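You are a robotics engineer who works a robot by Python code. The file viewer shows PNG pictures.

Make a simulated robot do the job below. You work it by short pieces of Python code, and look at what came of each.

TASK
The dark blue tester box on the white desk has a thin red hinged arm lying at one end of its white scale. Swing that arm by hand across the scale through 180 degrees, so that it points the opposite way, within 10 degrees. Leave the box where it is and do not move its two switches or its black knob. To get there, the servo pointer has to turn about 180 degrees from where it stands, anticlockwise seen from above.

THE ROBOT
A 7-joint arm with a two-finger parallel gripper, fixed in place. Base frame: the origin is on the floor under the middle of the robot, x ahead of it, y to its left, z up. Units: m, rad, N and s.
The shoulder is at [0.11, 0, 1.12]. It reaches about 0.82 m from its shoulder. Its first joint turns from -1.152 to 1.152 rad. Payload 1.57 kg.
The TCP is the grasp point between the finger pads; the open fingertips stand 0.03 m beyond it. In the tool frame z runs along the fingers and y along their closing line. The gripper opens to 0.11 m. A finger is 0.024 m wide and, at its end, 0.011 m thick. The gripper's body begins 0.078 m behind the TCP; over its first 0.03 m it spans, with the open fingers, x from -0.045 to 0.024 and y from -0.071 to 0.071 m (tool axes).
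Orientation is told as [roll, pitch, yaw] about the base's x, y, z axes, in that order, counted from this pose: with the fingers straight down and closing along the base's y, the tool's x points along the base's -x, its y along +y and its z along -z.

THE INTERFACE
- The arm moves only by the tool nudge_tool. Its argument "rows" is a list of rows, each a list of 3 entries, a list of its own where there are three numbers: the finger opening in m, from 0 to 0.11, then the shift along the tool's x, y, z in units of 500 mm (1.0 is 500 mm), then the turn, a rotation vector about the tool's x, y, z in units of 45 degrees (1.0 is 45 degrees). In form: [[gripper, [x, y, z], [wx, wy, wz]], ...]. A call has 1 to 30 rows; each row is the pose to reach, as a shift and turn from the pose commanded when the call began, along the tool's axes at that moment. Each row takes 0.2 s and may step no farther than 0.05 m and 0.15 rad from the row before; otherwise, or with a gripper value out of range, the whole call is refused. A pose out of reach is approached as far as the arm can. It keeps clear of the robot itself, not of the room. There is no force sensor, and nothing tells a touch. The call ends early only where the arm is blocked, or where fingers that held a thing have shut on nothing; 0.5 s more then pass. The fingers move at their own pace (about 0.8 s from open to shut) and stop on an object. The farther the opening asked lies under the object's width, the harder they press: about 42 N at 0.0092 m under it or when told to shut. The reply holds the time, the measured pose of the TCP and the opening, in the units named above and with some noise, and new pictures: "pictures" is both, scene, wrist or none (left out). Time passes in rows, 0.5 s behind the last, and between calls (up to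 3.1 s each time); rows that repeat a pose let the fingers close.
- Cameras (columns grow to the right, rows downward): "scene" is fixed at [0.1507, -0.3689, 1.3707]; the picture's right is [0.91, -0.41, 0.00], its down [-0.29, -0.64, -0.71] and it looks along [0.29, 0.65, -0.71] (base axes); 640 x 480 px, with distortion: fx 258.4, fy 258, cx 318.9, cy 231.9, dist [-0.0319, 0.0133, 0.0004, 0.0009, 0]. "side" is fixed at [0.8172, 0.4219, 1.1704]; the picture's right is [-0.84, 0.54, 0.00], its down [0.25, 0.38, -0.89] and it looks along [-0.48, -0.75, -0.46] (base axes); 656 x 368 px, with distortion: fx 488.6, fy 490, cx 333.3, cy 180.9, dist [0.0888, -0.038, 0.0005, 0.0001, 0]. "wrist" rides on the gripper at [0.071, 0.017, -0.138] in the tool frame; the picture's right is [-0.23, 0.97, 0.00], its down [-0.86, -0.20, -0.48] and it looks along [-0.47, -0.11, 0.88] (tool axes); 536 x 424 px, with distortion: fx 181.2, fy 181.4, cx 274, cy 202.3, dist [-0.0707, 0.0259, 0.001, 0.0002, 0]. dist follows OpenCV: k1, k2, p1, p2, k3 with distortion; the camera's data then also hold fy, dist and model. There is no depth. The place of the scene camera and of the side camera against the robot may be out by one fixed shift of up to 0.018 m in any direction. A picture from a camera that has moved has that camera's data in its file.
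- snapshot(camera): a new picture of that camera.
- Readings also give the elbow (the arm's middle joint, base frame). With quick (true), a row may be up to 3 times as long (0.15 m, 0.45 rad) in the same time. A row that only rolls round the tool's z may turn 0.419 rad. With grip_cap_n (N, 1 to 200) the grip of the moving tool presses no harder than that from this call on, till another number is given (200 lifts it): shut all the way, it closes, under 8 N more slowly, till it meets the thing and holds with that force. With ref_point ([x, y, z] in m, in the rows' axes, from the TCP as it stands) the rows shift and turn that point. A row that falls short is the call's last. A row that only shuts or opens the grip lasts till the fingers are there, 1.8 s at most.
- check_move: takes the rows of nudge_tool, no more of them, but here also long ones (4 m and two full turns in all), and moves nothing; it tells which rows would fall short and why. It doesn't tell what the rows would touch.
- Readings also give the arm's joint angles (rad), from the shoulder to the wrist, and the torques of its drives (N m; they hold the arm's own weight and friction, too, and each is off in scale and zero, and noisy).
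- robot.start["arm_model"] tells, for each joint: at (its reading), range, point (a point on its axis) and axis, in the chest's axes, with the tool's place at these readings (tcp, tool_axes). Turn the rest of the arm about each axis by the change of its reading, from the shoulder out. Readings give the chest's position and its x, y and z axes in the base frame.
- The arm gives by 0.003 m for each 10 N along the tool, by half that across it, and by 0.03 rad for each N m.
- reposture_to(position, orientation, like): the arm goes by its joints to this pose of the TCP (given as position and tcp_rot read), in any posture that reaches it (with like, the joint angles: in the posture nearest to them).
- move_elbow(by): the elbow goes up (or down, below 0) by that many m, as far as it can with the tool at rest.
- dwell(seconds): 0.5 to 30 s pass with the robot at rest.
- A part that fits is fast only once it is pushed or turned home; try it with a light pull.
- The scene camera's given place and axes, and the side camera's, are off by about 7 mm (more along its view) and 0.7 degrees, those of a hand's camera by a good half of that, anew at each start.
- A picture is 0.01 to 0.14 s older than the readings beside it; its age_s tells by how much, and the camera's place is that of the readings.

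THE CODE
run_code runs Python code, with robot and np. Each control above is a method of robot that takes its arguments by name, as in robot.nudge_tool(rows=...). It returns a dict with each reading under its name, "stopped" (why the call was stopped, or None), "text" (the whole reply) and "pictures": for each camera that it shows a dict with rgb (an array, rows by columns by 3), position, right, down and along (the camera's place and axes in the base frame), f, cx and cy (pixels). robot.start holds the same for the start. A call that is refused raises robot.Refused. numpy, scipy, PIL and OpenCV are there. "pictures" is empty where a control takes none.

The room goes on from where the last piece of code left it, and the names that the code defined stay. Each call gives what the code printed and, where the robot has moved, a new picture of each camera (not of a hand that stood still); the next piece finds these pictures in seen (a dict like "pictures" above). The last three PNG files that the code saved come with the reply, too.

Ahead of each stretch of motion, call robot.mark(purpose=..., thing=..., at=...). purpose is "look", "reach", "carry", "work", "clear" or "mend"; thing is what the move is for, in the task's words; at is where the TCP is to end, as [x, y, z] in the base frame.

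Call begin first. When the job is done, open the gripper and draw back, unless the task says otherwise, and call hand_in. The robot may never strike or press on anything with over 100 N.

Request:
begin()

```text
The code runs in /workdir/runs/start0.
t: 0.0
position: [0.3229, -0.2801, 0.9979]
tcp_rot: [0.001, 0.0, -0.001]
finger_gap: 0.1099
joint angles: [0.785, 0.468, -0.007, 2.002, 0.005, 0.672, -0.796]
joint torques: [-0.12, -7.67, -0.25, -2.82, -0.37, 0.01, -0.04]
elbow: [0.2359, -0.1244, 1.4102]
chest position: [0.1102, -0.0002, 1.1197]
chest axes: [[1.0, -0.0002, 0.0], [0.0002, 1.0, 0.0], [0.0, 0.0, 1.0]]
at 0 s; pictures: scene, wrist, side
```

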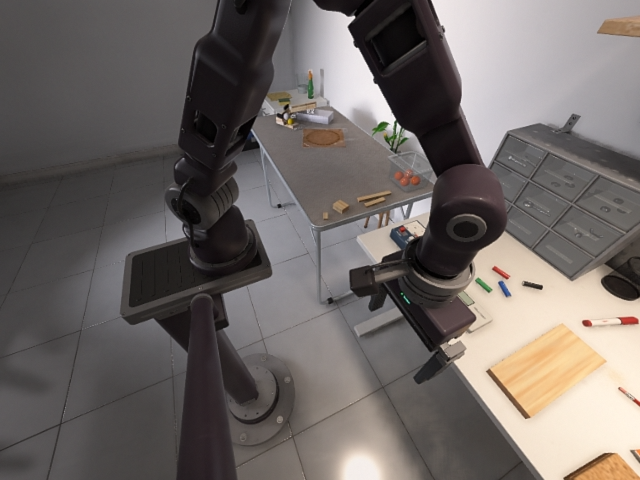

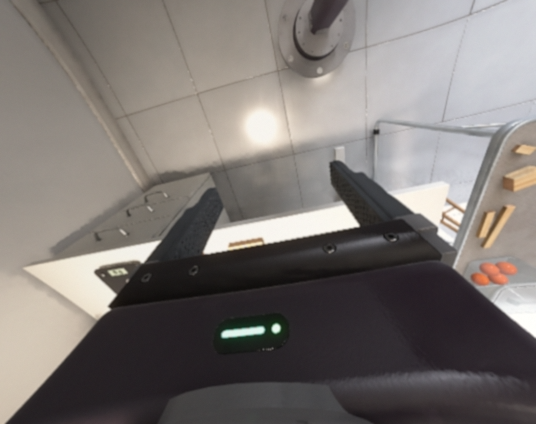

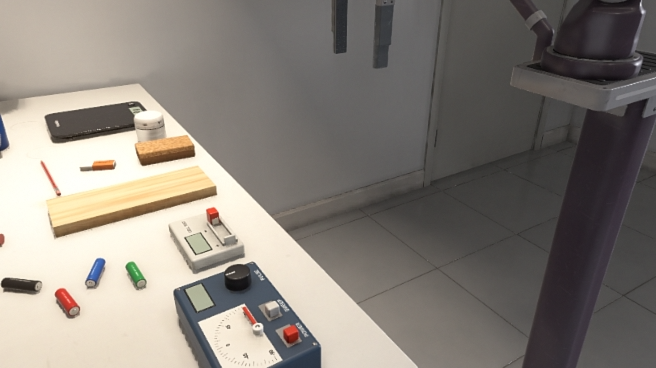

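```python
from PIL import Image
import cv2
S=robot.start
print(S.keys())
print(S['arm_model'])
for k,p in S['pictures'].items():
    print(k,{a:b for a,b in p.items() if a!='rgb'})
def crop(p,x0,y0,x1,y1,s,name):
    im=Image.fromarray(p['rgb'] if isinstance(p,dict) else p).crop((x0,y0,x1,y1)).resize(((x1-x0)*s,(y1-y0)*s),Image.BICUBIC); im.save(name)
crop(S['pictures']['side'],160,240,340,368,6,'a.png')
crop(S['pictures']['scene'],340,190,520,350,6,'b.png')
```

```text
dict_keys(['stopped', 'text', 't', 'position', 'tcp_rot', 'finger_gap', 'joint angles', 'joint torques', 'elbow', 'chest position', 'chest axes', 'pictures', 'arm_model'])
{'at': [0.7861, 0.46827, -0.00698, 2.00154, 0.00506, 0.67178, -0.79622], 'range': [[-1.11701, 1.11701], [-1.46608, 2.05949], [-2.56563, 2.56563], [0.03491, 2.56563], [-2.86234, 2.86234], [-2.00713, 2.00713], [-3.00197, 3.00197]], 'point': [[0.0, 0.0, -0.114], [0.0, 0.0, 0.0], [0.0322, -0.0322, 0.0901], [0.1241, -0.1246, 0.288], [0.1729, -0.1742, 0.2438], [0.2118, -0.2804, 0.1141], [0.2118, -0.2803, 0.0501]], 'axis': [[0.0, 0.0, -1.0], [0.7076, 0.7066, 0.0], [0.319, -0.3194, 0.8923], [0.712, 0.7022, -0.0031], [0.4352, -0.4448, -0.7828], [0.7148, 0.6994, 0.0], [-0.0001, 0.0001, -1.0]], 'slides': [False, False, False, False, False, False, False], 'tcp': [0.2118, -0.2803, -0.1229], 'tool_axes': [[-1.0, 0.0001, 0.0001], [0.0001, 1.0, 0.0001], [-0.0001, 0.0001, -1.0]]}
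scene {'position': array([ 0.1507, -0.3689,  1.3707]), 'right': array([ 0.9128, -0.4084,  0.    ]), 'down': array([-0.2884, -0.6447, -0.708 ]), 'along': array([ 0.2891,  0.6462, -0.7062]), 'f': 258.4, 'cx': 318.9, 'cy': 231.9, 'fy': 258.0, 'dist': array([-0.0319,  0.0133,  0.0004,  0.0009,  0.    ]), 'model': 'radial', 'age_s': 0.109}
wrist {'position': array([ 0.2496, -0.2641,  1.1368]), 'right': array([2.277e-01, 9.738e-01, 3.000e-04]), 'down': array([ 0.8547, -0.2   ,  0.4791]), 'along': array([ 0.4666, -0.1089, -0.8777]), 'f': 181.2, 'cx': 274.0, 'cy': 202.3, 'fy': 181.4, 'dist': array([-0.0707,  0.0259,  0.001 ,  0.0002,  0.    ]), 'model': 'radial', 'age_s': 0.118}
side {'position': array([0.8172, 0.4219, 1.1704]), 'right': array([-0.8421,  0.5393,  0.    ]), 'down': array([ 0.2456,  0.3835, -0.8903]), 'along': array([-0.4801, -0.7497, -0.4554]), 'f': 488.6, 'cx': 333.3, 'cy': 180.9, 'fy': 490.0, 'dist': array([ 0.0888, -0.038 ,  0.0005,  0.0001,  0.    ]), 'model': 'radial', 'age_s': 0.118}
at 0 s; pictures: a.png, b.png
```

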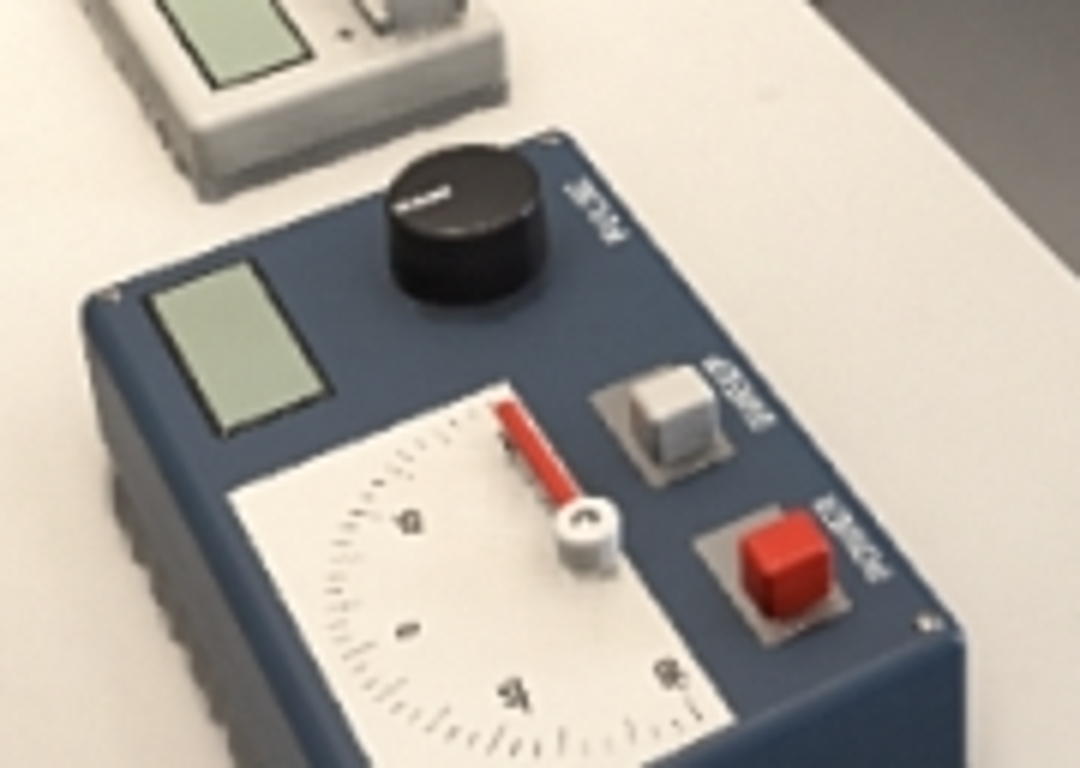

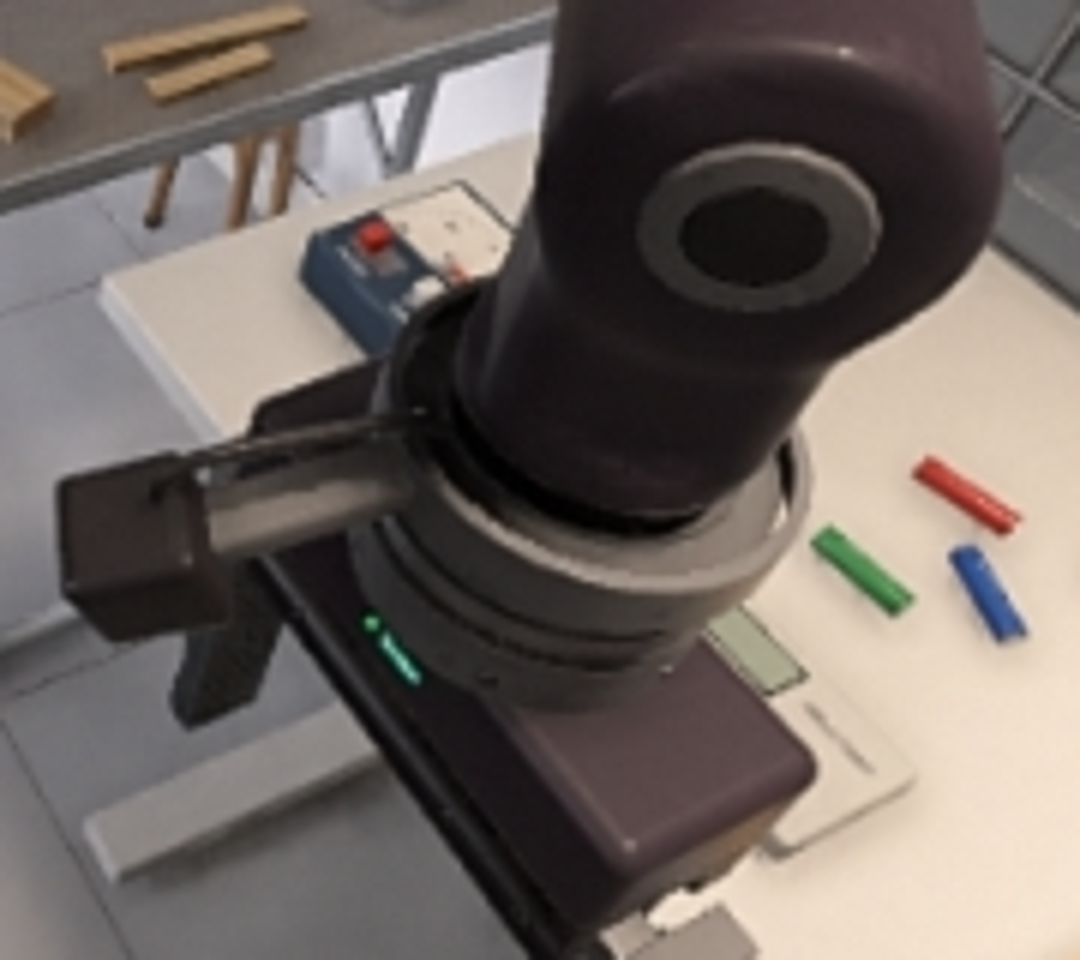

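```python
from scipy.spatial.transform import Rotation as Rot
np.set_printoptions(precision=4,suppress=True,linewidth=150)
def KD(p): return np.array([[p['f'],0,p['cx']],[0,p['fy'],p['cy']],[0,0,1.]]),np.array(p['dist'],float)
def CR(p): return np.array([p['right'],p['down'],p['along']],float)
def ray(p,uv):
    K,D=KD(p)
    n=cv2.undistortPointsIter(np.array([[uv]],float),K,D,None,None,(3,100,1e-9))[0,0]
    d=CR(p).T@np.array([n[0],n[1],1]); return np.array(p['position'],float),d/np.linalg.norm(d)
def proj(p,X):
    K,D=KD(p); X=np.atleast_2d(np.array(X,float))
    Xc=(X-np.array(p['position']))@CR(p).T
    return cv2.projectPoints(Xc,np.zeros(3),np.zeros(3),K,D)[0][:,0]
def tri(obs):
    A=np.zeros((3,3));b=np.zeros(3);rs=[ray(p,uv) for p,uv in obs]
    for o,d in rs:
        M=np.eye(3)-np.outer(d,d);A+=M;b+=M@o
    X=np.linalg.solve(A,b)
    return X,[np.linalg.norm(np.cross(X-o,d)) for o,d in rs]
def onz(p,uv,z):
    o,d=ray(p,uv);return o+d*(z-o[2])/d[2]
sc=S['pictures']['scene'];sd=S['pictures']['side']
A=lambda u,v:(160+(u+.5)/6-.5,240+(v+.5)/6-.5)
B=lambda u,v:(340+(u+.5)/6-.5,190+(v+.5)/6-.5)
pairs={'redsw':(A(786,537),B(374,229)),'whsw':(A(672,392),B(427,288)),'corner':(A(950,628),B(310,240)),
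'redbat':((67,301),B(966,493)),'green':((135.5,274),B(862,570)),'blue':((95.5,272),B(987,592)),'black':((21,285),(532.5,285.5)),
'woodc':((215.5,183),(487,370)),'woodc2':((53,223.5),(562,323.5))}
for k,(a,b) in pairs.items(): print(k,*tri([(sd,a),(sc,b)]))
crop(sd,0,130,260,330,4,'a.png');crop(sc,450,250,640,440,5,'b.png')
```

```text
redsw [0.6415 0.0671 0.7927] [np.float64(0.001959308746710792), np.float64(0.0019593087467107465)]
whsw [0.6411 0.0209 0.791 ] [np.float64(0.0020619920020153427), np.float64(0.002061992002015143)]
corner [0.6189 0.0868 0.7756] [np.float64(0.0027385560063771623), np.float64(0.002738556006377222)]
redbat [ 0.833  -0.1745  0.7479] [np.float64(0.0009086107018700155), np.float64(0.0009086107018700448)]
green [ 0.7494 -0.1854  0.7467] [np.float64(0.0009637307179975096), np.float64(0.0009637307179973731)]
blue [ 0.7934 -0.2191  0.7472] [np.float64(0.000989435753120374), np.float64(0.0009894357531202995)]
black [ 0.8783 -0.2461  0.7453] [np.float64(0.0007048884952772686), np.float64(0.0007048884952772945)]
woodc [ 0.5673 -0.3561  0.7597] [np.float64(0.00482620507106541), np.float64(0.004826205071065528)]
woodc2 [ 0.8244 -0.3553  0.7626] [np.float64(0.003455706752264017), np.float64(0.003455706752263741)]
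at 0 s; pictures: a.png, b.png
```

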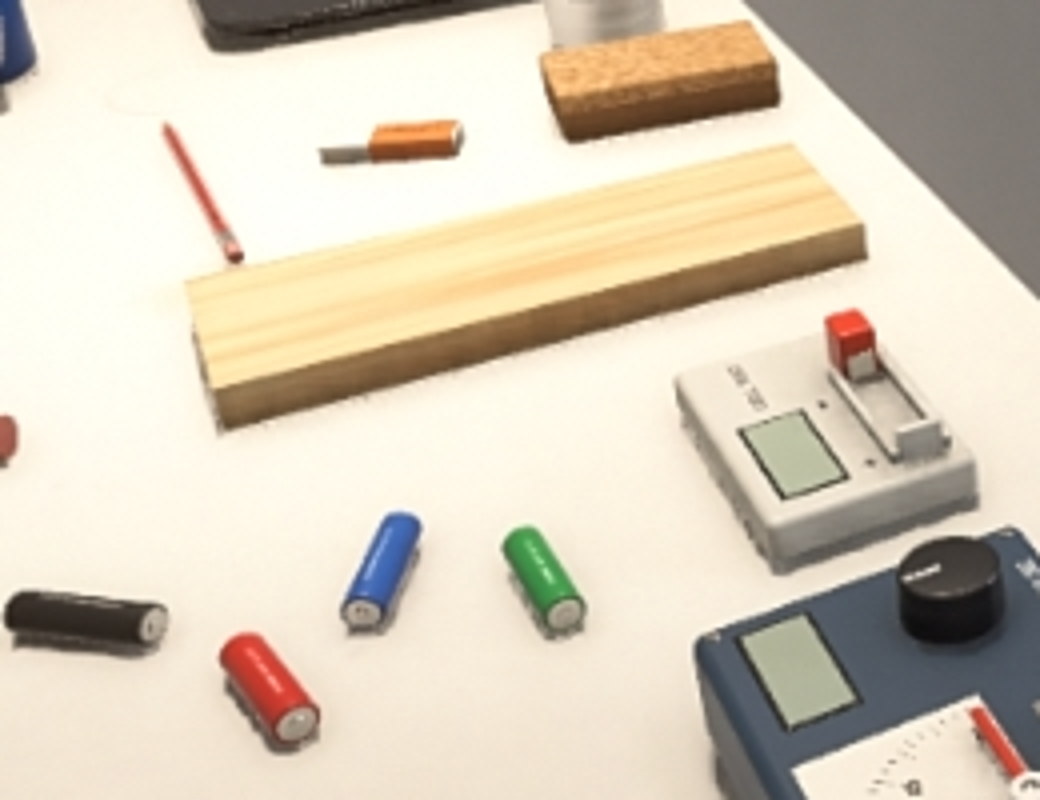

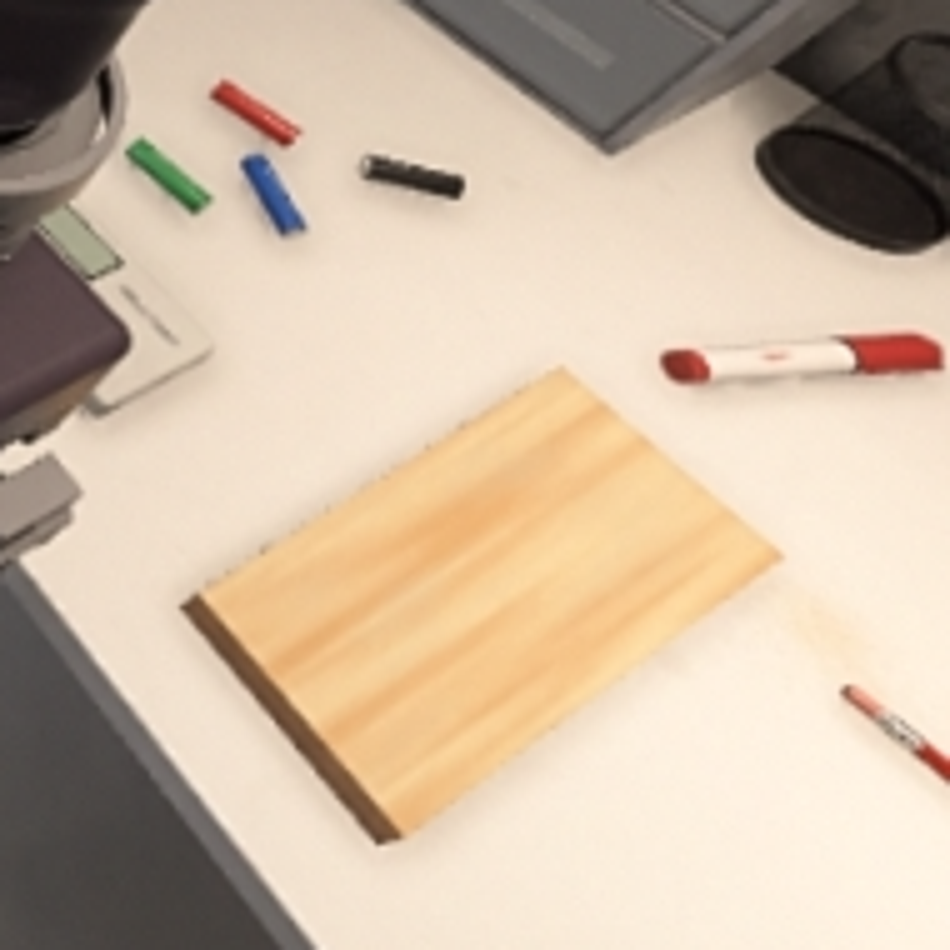

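```python
sds=[robot.snapshot(camera='side') for i in range(6)]
print(sds[0].keys())
sds=[s['pictures']['side'] for s in sds]
sd0=dict(sds[0]); sd0['rgb']=np.mean([s['rgb'] for s in sds],0).astype(np.uint8)
def rect(p,z,x0,x1,y0,y1,res=0.0002,name='r.png',grid=0.01):
    xs=np.arange(x1,x0,-res);ys=np.arange(y1,y0,-res)
    X,Y=np.meshgrid(xs,ys,indexing='ij')
    uv=proj(p,np.c_[X.ravel(),Y.ravel(),np.full(X.size,z)]).reshape(*X.shape,2).astype(np.float32)
    im=cv2.remap(np.ascontiguousarray(p['rgb']),uv[...,0],uv[...,1],cv2.INTER_CUBIC)
    o=im.copy()
    if grid:
        for x in np.arange(np.ceil(x0/grid)*grid,x1,grid):
            r=int(round((x1-x)/res)); cv2.line(o,(0,r),(12,r),(0,255,0),1); cv2.putText(o,'%.2f'%x,(14,r+4),0,.4,(0,200,0),1)
            for y in np.arange(np.ceil(y0/grid)*grid,y1,grid):
                c=int(round((y1-y)/res)); cv2.circle(o,(c,r),1,(0,255,0),-1)
        for y in np.arange(np.ceil(y0/grid)*grid,y1,grid):
            c=int(round((y1-y)/res)); cv2.putText(o,'%.2f'%y,(c-16,12),0,.4,(0,200,0),1)
    if name: Image.fromarray(o).save(name)
    return im
rect(sd0,0.777,0.60,0.76,-0.11,0.11)
crop(sd0,225,290,310,360,12,'a.png')
for k,uv,z in [('sc1',A(508,381),.777),('sc2',A(227,493),.777),('sc3',A(737,718),.777),('hubbase',A(587,552),.777),('hubtop',A(587,518),.787),('tip',A(503,404),.787)]:
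    print(k,onz(sd,uv,z))
```

```text
dict_keys(['stopped', 'text', 'taken', 'pictures'])
sc1 [ 0.6616 -0.0162  0.777 ]
sc2 [ 0.7176 -0.0165  0.777 ]
sc3 [0.6624 0.0834 0.777 ]
hubbase [0.6678 0.0342 0.777 ]
hubtop [0.6681 0.0364 0.787 ]
tip [0.6689 0.0003 0.787 ]
at 0 s; pictures: r.png, a.png
```

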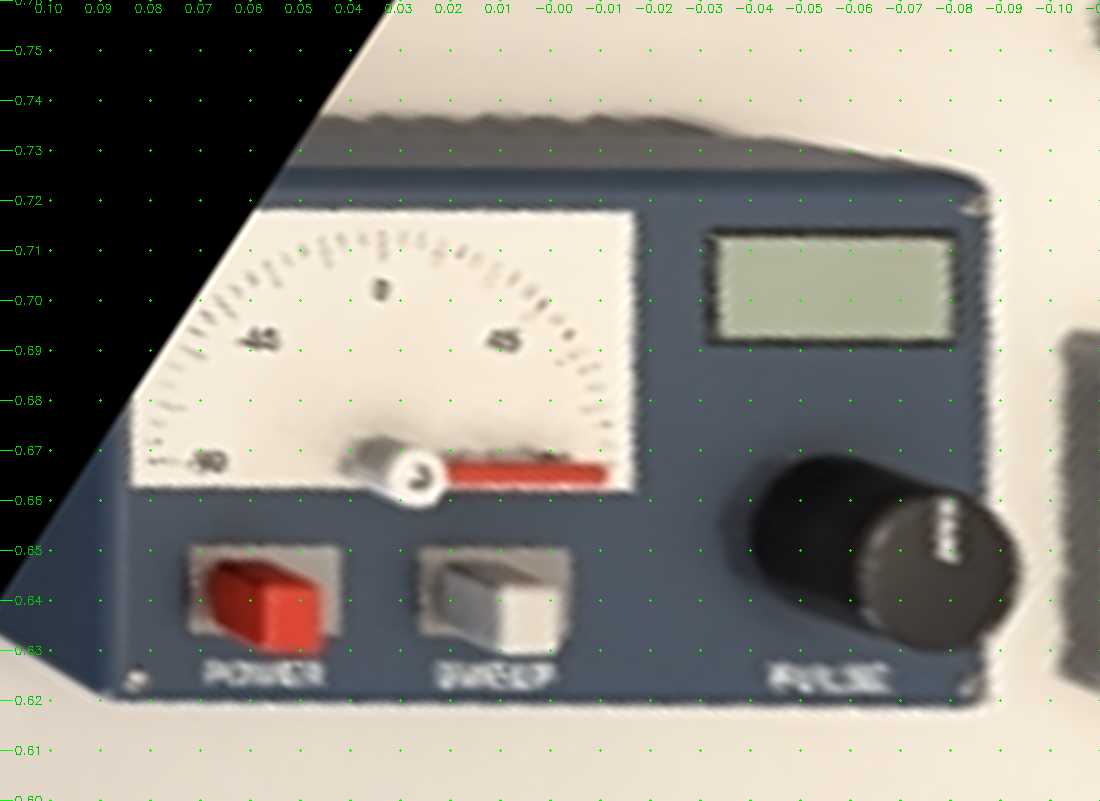

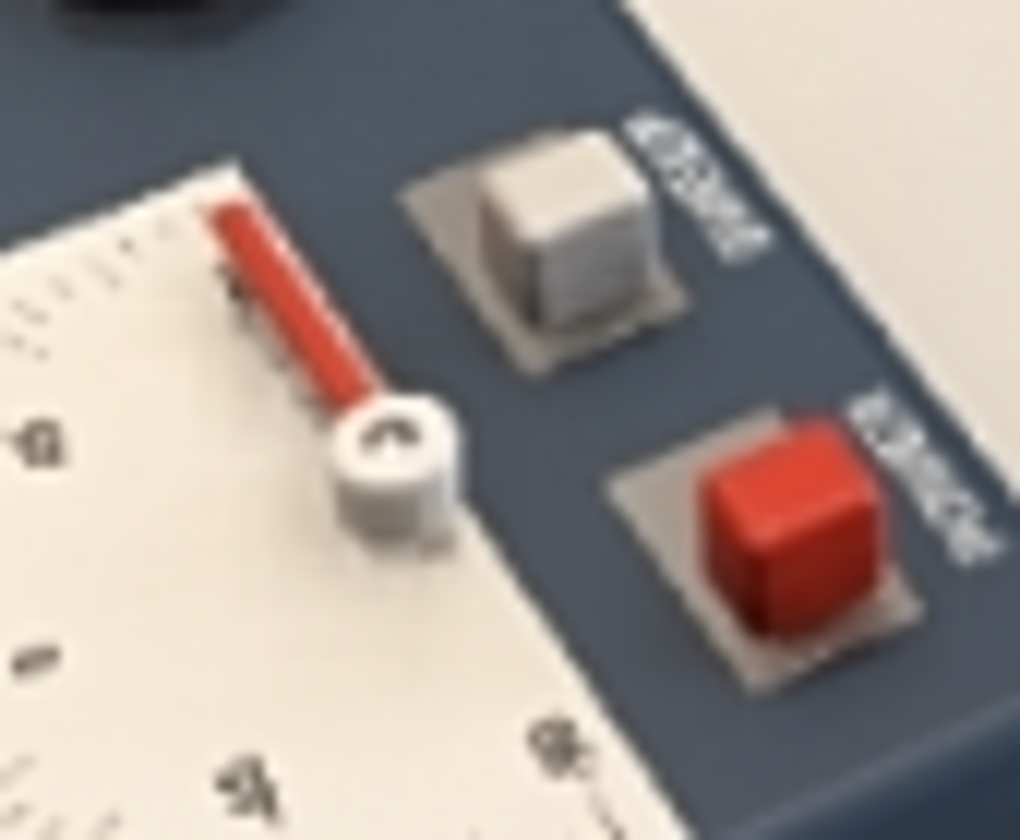

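```python
def avg(cam,n=6):
    ps=[robot.snapshot(camera=cam)['pictures'][cam] for i in range(n)]
    p=dict(ps[0]); p['rgb']=np.mean([s['rgb'] for s in ps],0).astype(np.uint8)
    for k in ['position','right','down','along']: p[k]=np.mean([s[k] for s in ps],0)
    return p
w0=avg('wrist');sc0=avg('scene')
def gam(p,g=0.6): return (255*(p['rgb']/255.)**g).astype(np.uint8)
crop(gam(sd0),315,0,415,80,10,'a.png');crop(gam(w0),140,140,460,290,4,'b.png');crop(gam(sc0),350,270,480,400,8,'c.png')
R0=np.diag([-1.,1,-1])
P0=np.array(S['position'])
for sy in(-1,1):
    pts=[P0+R0@np.array([x,sy*y,0.03]) for x in(-.012,.012) for y in(.055,.066)]
    print(sy,proj(sd0,pts).round(1).tolist(),proj(w0,pts).round(1).tolist(),proj(sc0,pts).round(1).tolist(),sep='\n')
```

```text
-1
[[332.1, 54.6], [328.9, 53.5], [343.2, 53.0], [339.9, 51.9]]
[[228.2, 208.0], [218.7, 210.0], [220.2, 188.3], [210.3, 190.6]]
[[428.6, 381.0], [434.0, 389.0], [414.9, 389.0], [420.1, 397.3]]
1
[[368.0, 67.5], [372.0, 68.9], [379.7, 65.5], [383.7, 66.9]]
[[330.1, 186.8], [340.9, 184.6], [328.0, 164.5], [339.4, 162.1]]
[[384.3, 315.0], [380.6, 309.6], [372.1, 320.6], [368.5, 315.0]]
at 0 s; pictures: a.png, b.png, c.png
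```

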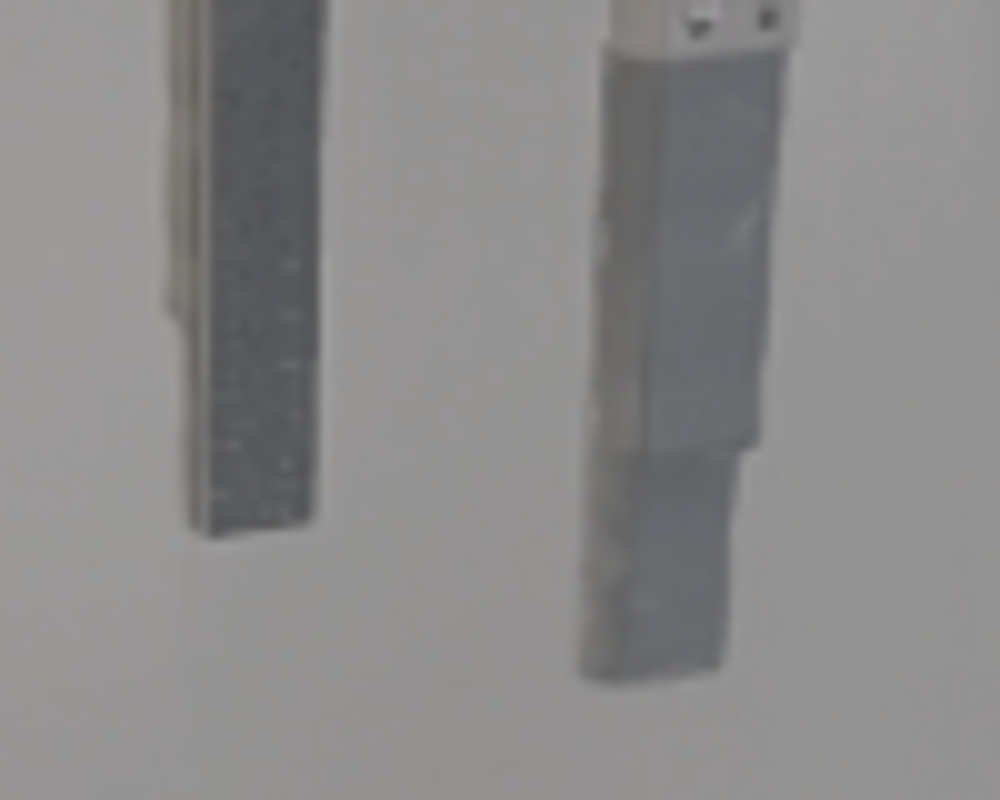

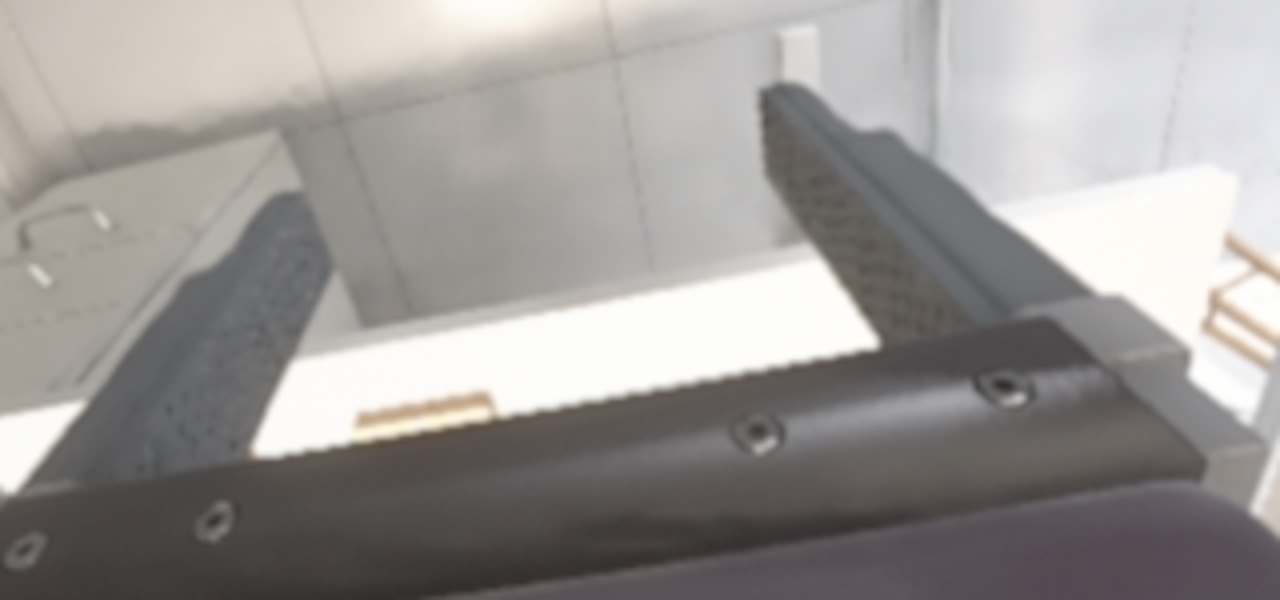

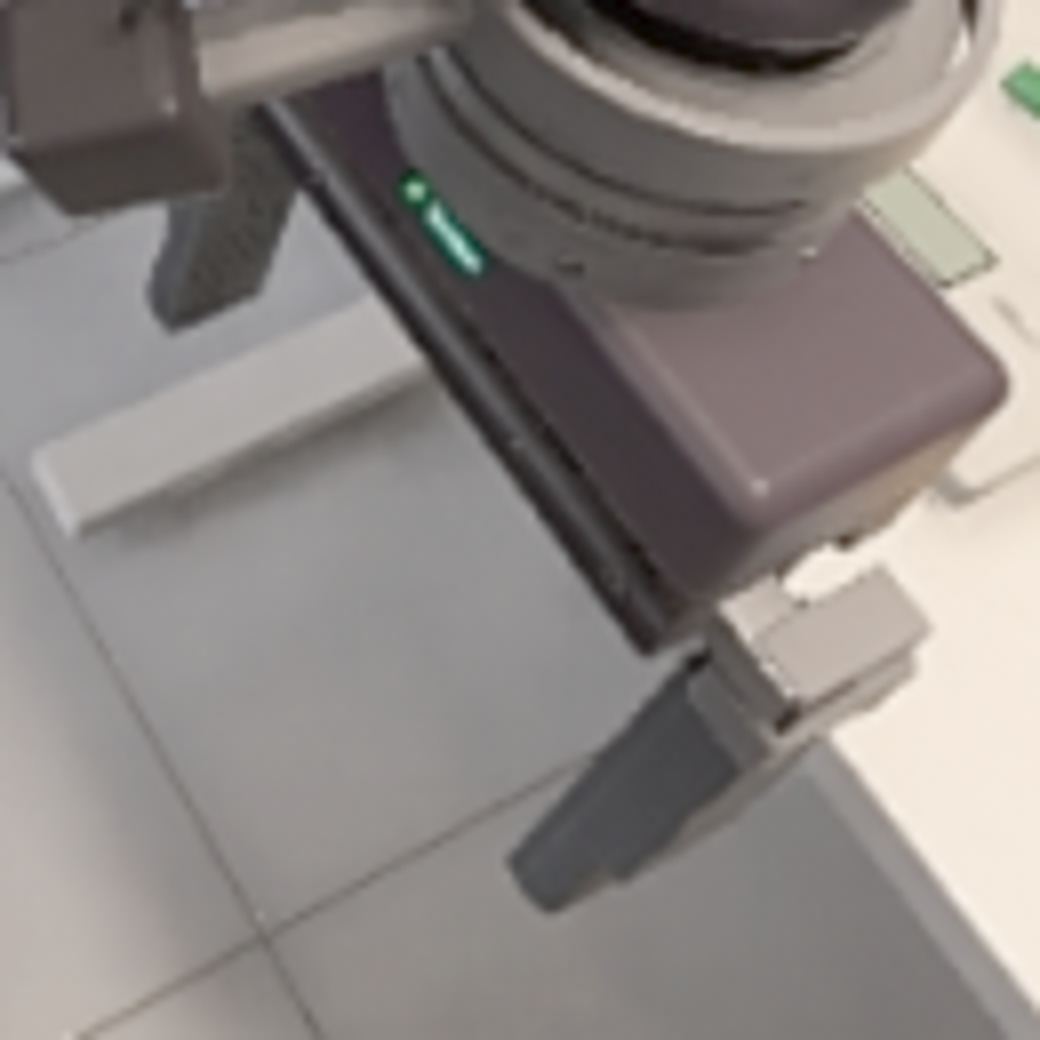

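```python
print([robot.snapshot(camera='wrist')['pictures']['wrist']['position'] for i in range(4)], w0['position'])
cmdP=np.array([0.322,-0.280,0.998]);cmdR=R0.copy()
def Rof(tilt=0,yaw=0): return Rot.from_euler('y',-tilt,degrees=True).as_matrix()@Rot.from_euler('z',yaw,degrees=True).as_matrix()@R0
def mkrows(poses):
    return [[float(g),(cmdR.T@(np.array(P)-cmdP)/.5).tolist(),(Rot.from_matrix(cmdR.T@R).as_rotvec()/(np.pi/4)).tolist()] for g,P,R in poses]
for t in (0,6,12):
    r=robot.check_move(rows=mkrows([(0,[.57,-.06,.93],Rof()),(0,[.648,-.007,.87],Rof()),(0,[.648,-.007,.81],Rof()),(0,[.68,0,.81],Rof(t)),(0,[.70,.025,.81],Rof(t)),(0,[.695,.05,.81],Rof(t)),(0,[.682,.065,.81],Rof(t))]))
    print(t,r['text'])
```

```text
[array([ 0.2496, -0.2641,  1.1368]), array([ 0.2496, -0.2641,  1.1368]), array([ 0.2496, -0.2641,  1.1368]), array([ 0.2496, -0.2641,  1.1368])] [ 0.2496 -0.2641  1.1368]
0 would fall short: row 5 (row 5: the arm is stretched; short by 0.008 m and 0.0 rad; another posture of the arm reaches the last pose)
6 every row is in reach
12 every row is in reach
at 0 s; pictures: scene, wrist, side
```

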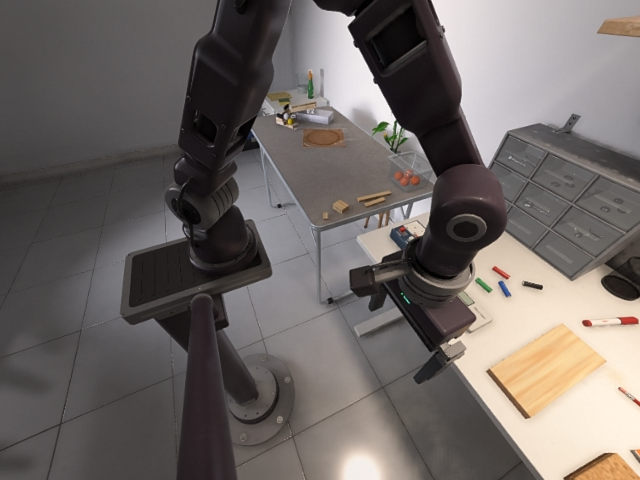

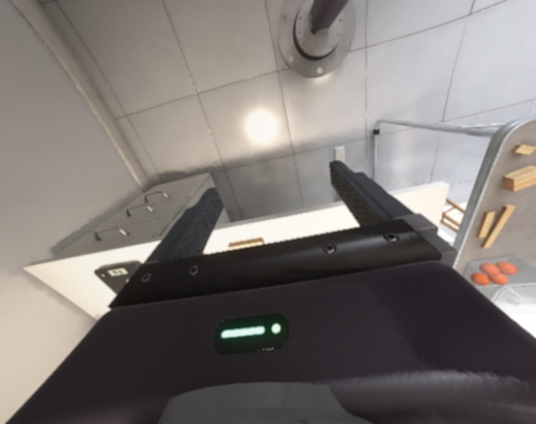

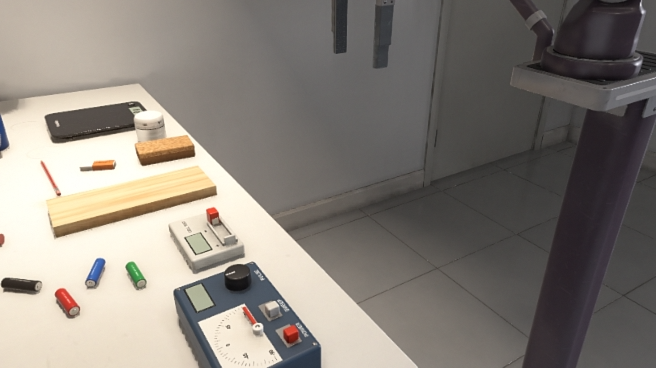

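```python
from scipy.spatial.transform import Slerp
log=[]
def run(poses,**kw):
    global cmdP,cmdR
    r=robot.nudge_tool(rows=mkrows(poses),**kw)
    cmdP=np.array(poses[-1][1],float);cmdR=poses[-1][2]
    print(r['text']);print('cmd',cmdP,'stopped',r['stopped'])
    return r
def line(P,R,n,g=0,g0=None):
    sl=Slerp([0,1],Rot.from_matrix([cmdR,R]));out=[]
    for i in range(1,n+1):
        u=i/n;s=u*u*(3-2*u)
        gg=g if g0 is None else g0+(g-g0)*min(1,u*1.4)
        out.append((max(gg,0),cmdP+(np.array(P)-cmdP)*s,sl(s).as_matrix()))
    return out
def look(r):
    v={c:avg(c) for c in('wrist','side','scene')};v['r']=r;v['P']=cmdP.copy();v['R']=cmdR.copy();log.append(v);return v
robot.mark(purpose='reach',thing='thin red hinged arm of the tester box',at=[0.648,-0.007,0.81])
r=run(line([0.605,-0.042,0.895],Rof(),15,0,0.11))
v1=look(r)
print(proj(v1['wrist'],[.668,.034,.777]))
crop(v1['wrist'],240,170,420,290,6,'a.png');crop(v1['side'],180,140,360,368,4,'b.png');crop(v1['scene'],370,190,490,290,9,'c.png')
```

```text
t: 3.4
position: [0.6039, -0.0427, 0.8938]
tcp_rot: [-0.001, 0.004, 0.003]
finger_gap: 0.0003
joint angles: [-0.002, 1.005, 0.014, 1.318, -0.017, 0.822, 0.019]
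joint torques: [0.13, -11.66, -0.07, -3.09, -0.39, -0.08, -0.04]
elbow: [0.4109, 0.0015, 1.2754]
joints allow a turn about the tool's z of: [3.491, -3.84]
chest position: [0.1102, -0.0002, 1.1197]
chest axes: [[1.0, 0.0, 0.0], [0.0, 1.0, 0.0], [0.0, 0.0, 1.0]]
cmd [ 0.605 -0.042  0.895] stopped None
[[332.0028 189.9347]]
at 3 s; pictures: scene, wrist, side, a.png, b.png, c.png
```

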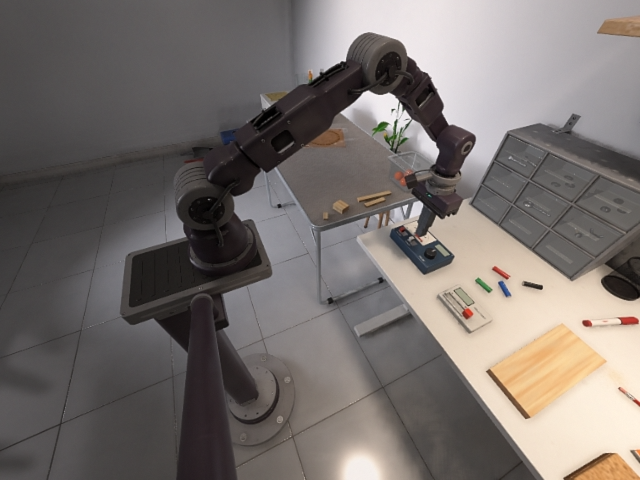

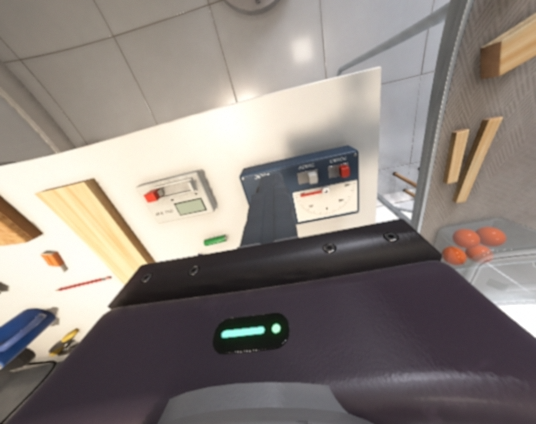

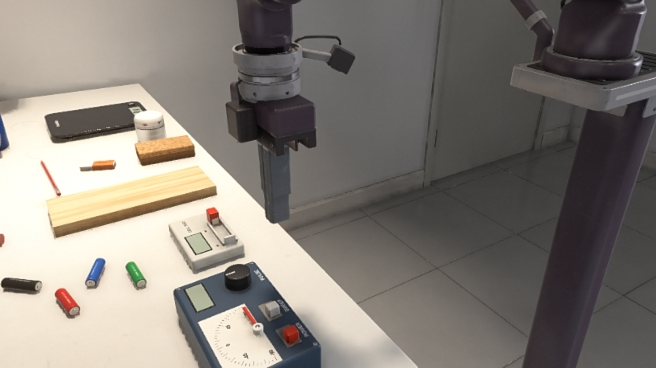

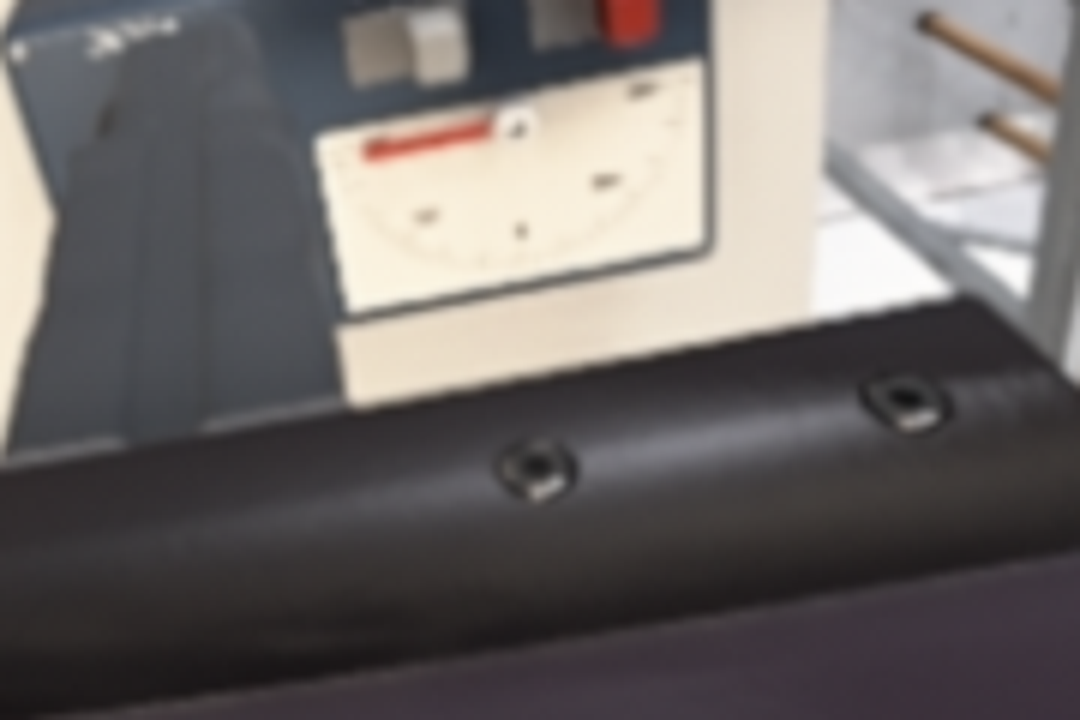

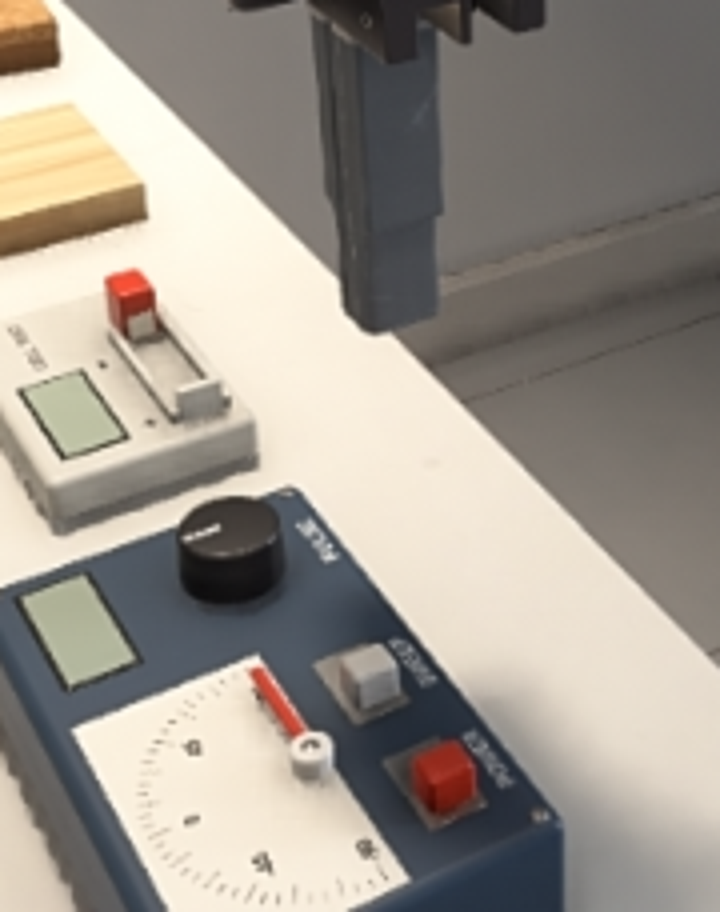

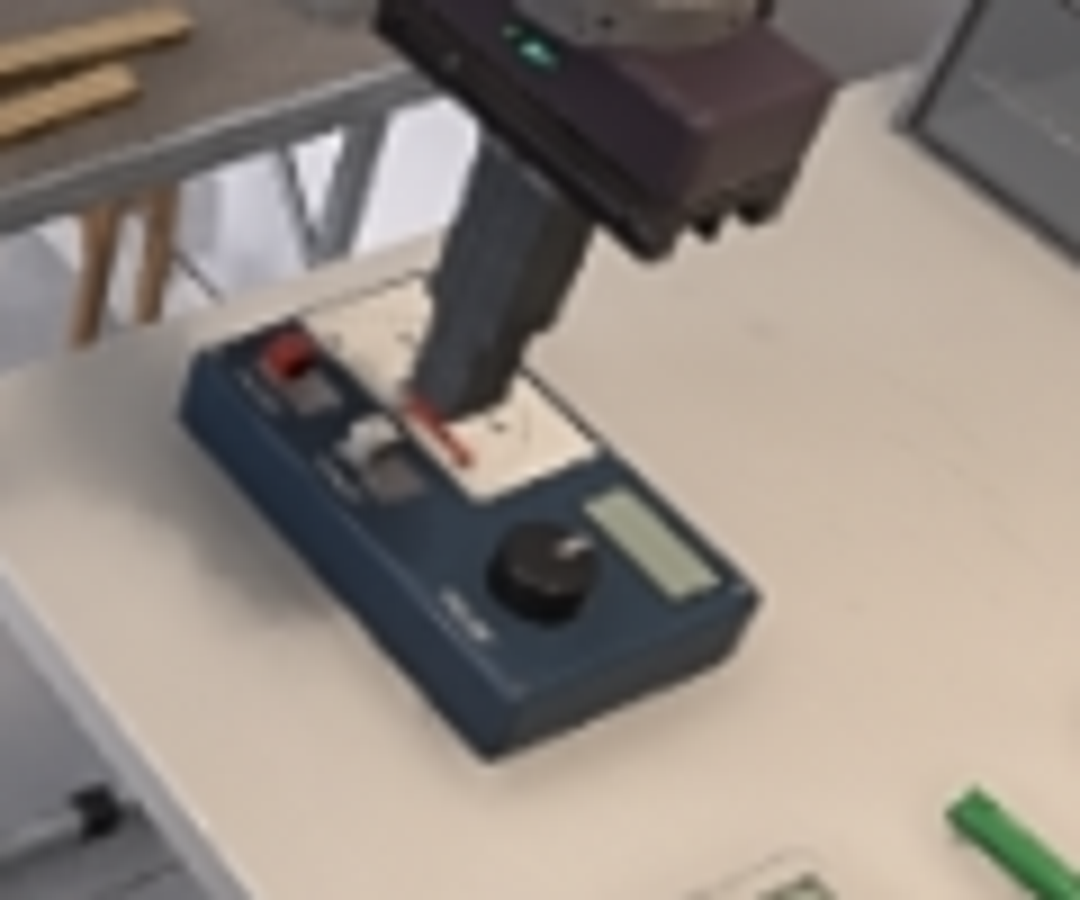

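```python
crop(gam(v1['wrist'],.8),230,135,370,230,8,'a.png');crop(gam(v1['side'],.7),245,130,315,230,10,'b.png');crop(v1['wrist'],20,150,240,300,5,'c.png')
print(v1['wrist']['position'],CR(v1['wrist']))
```

```text
[ 0.535  -0.0272  1.0329] [[ 0.2249  0.9744 -0.0029]
 [ 0.8581 -0.1967  0.4742]
 [ 0.4615 -0.1092 -0.8804]]
at 3 s; pictures: a.png, b.png, c.png
```

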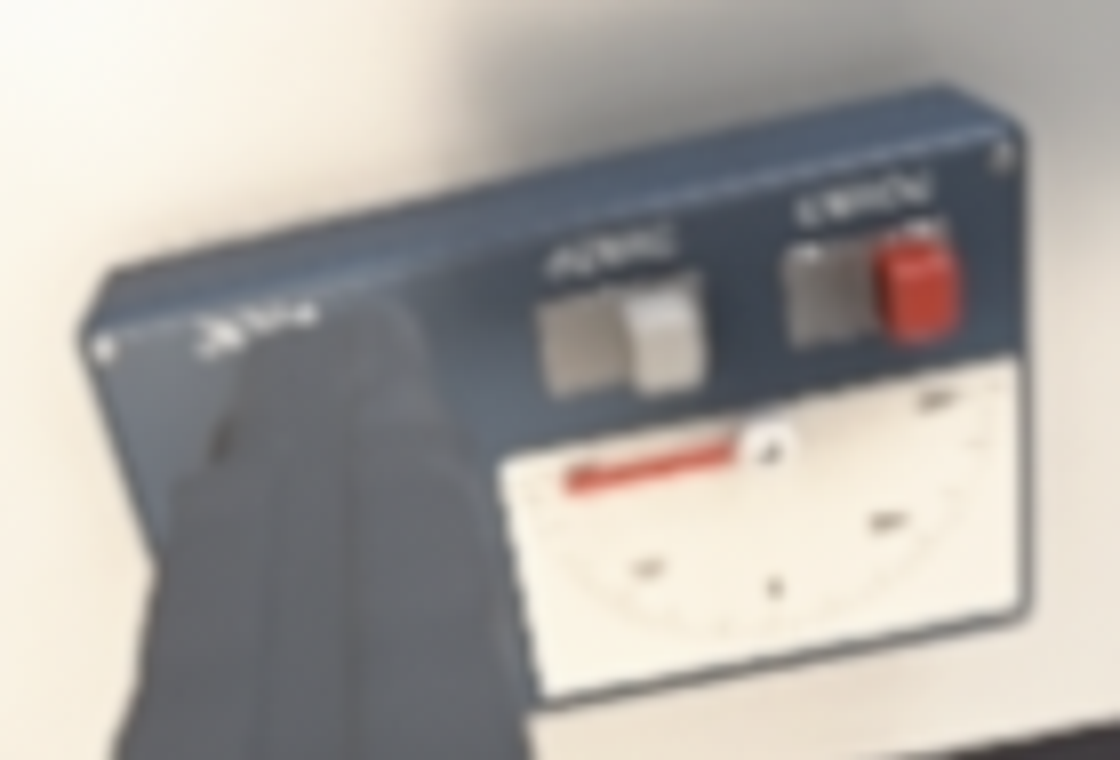

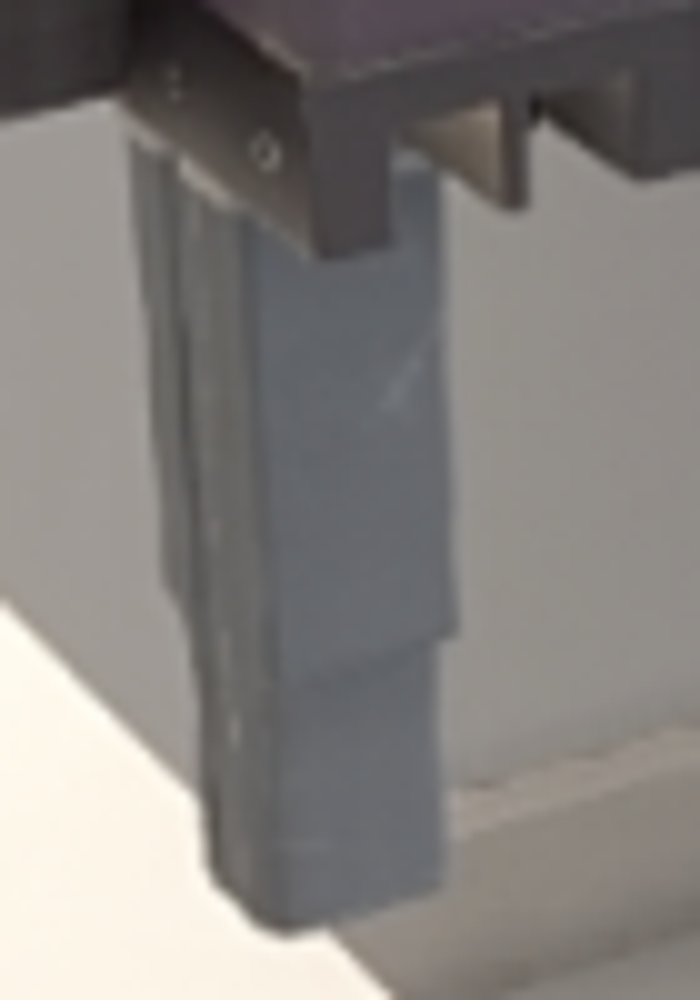

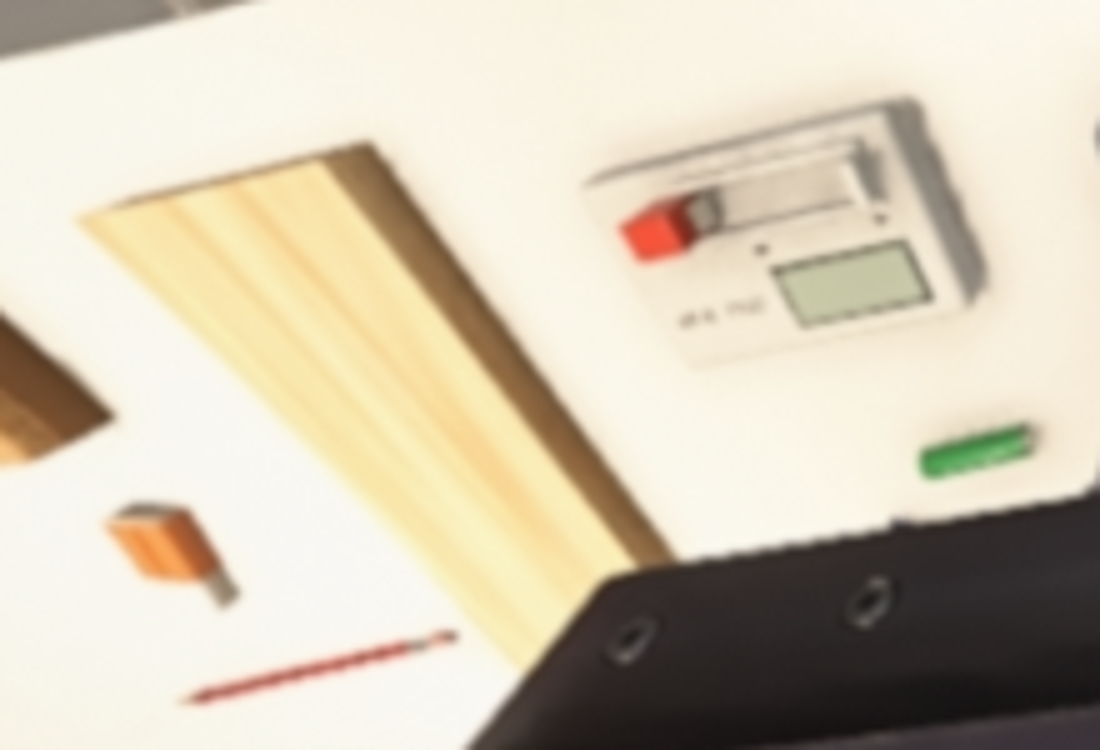

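```python
crop(v1['side'],160,195,290,300,8,'a.png');crop(v1['scene'],420,260,550,345,8,'b.png');crop(v1['side'],180,270,330,368,8,'c.png')
```

```text
at 3 s; pictures: a.png, b.png, c.png
```

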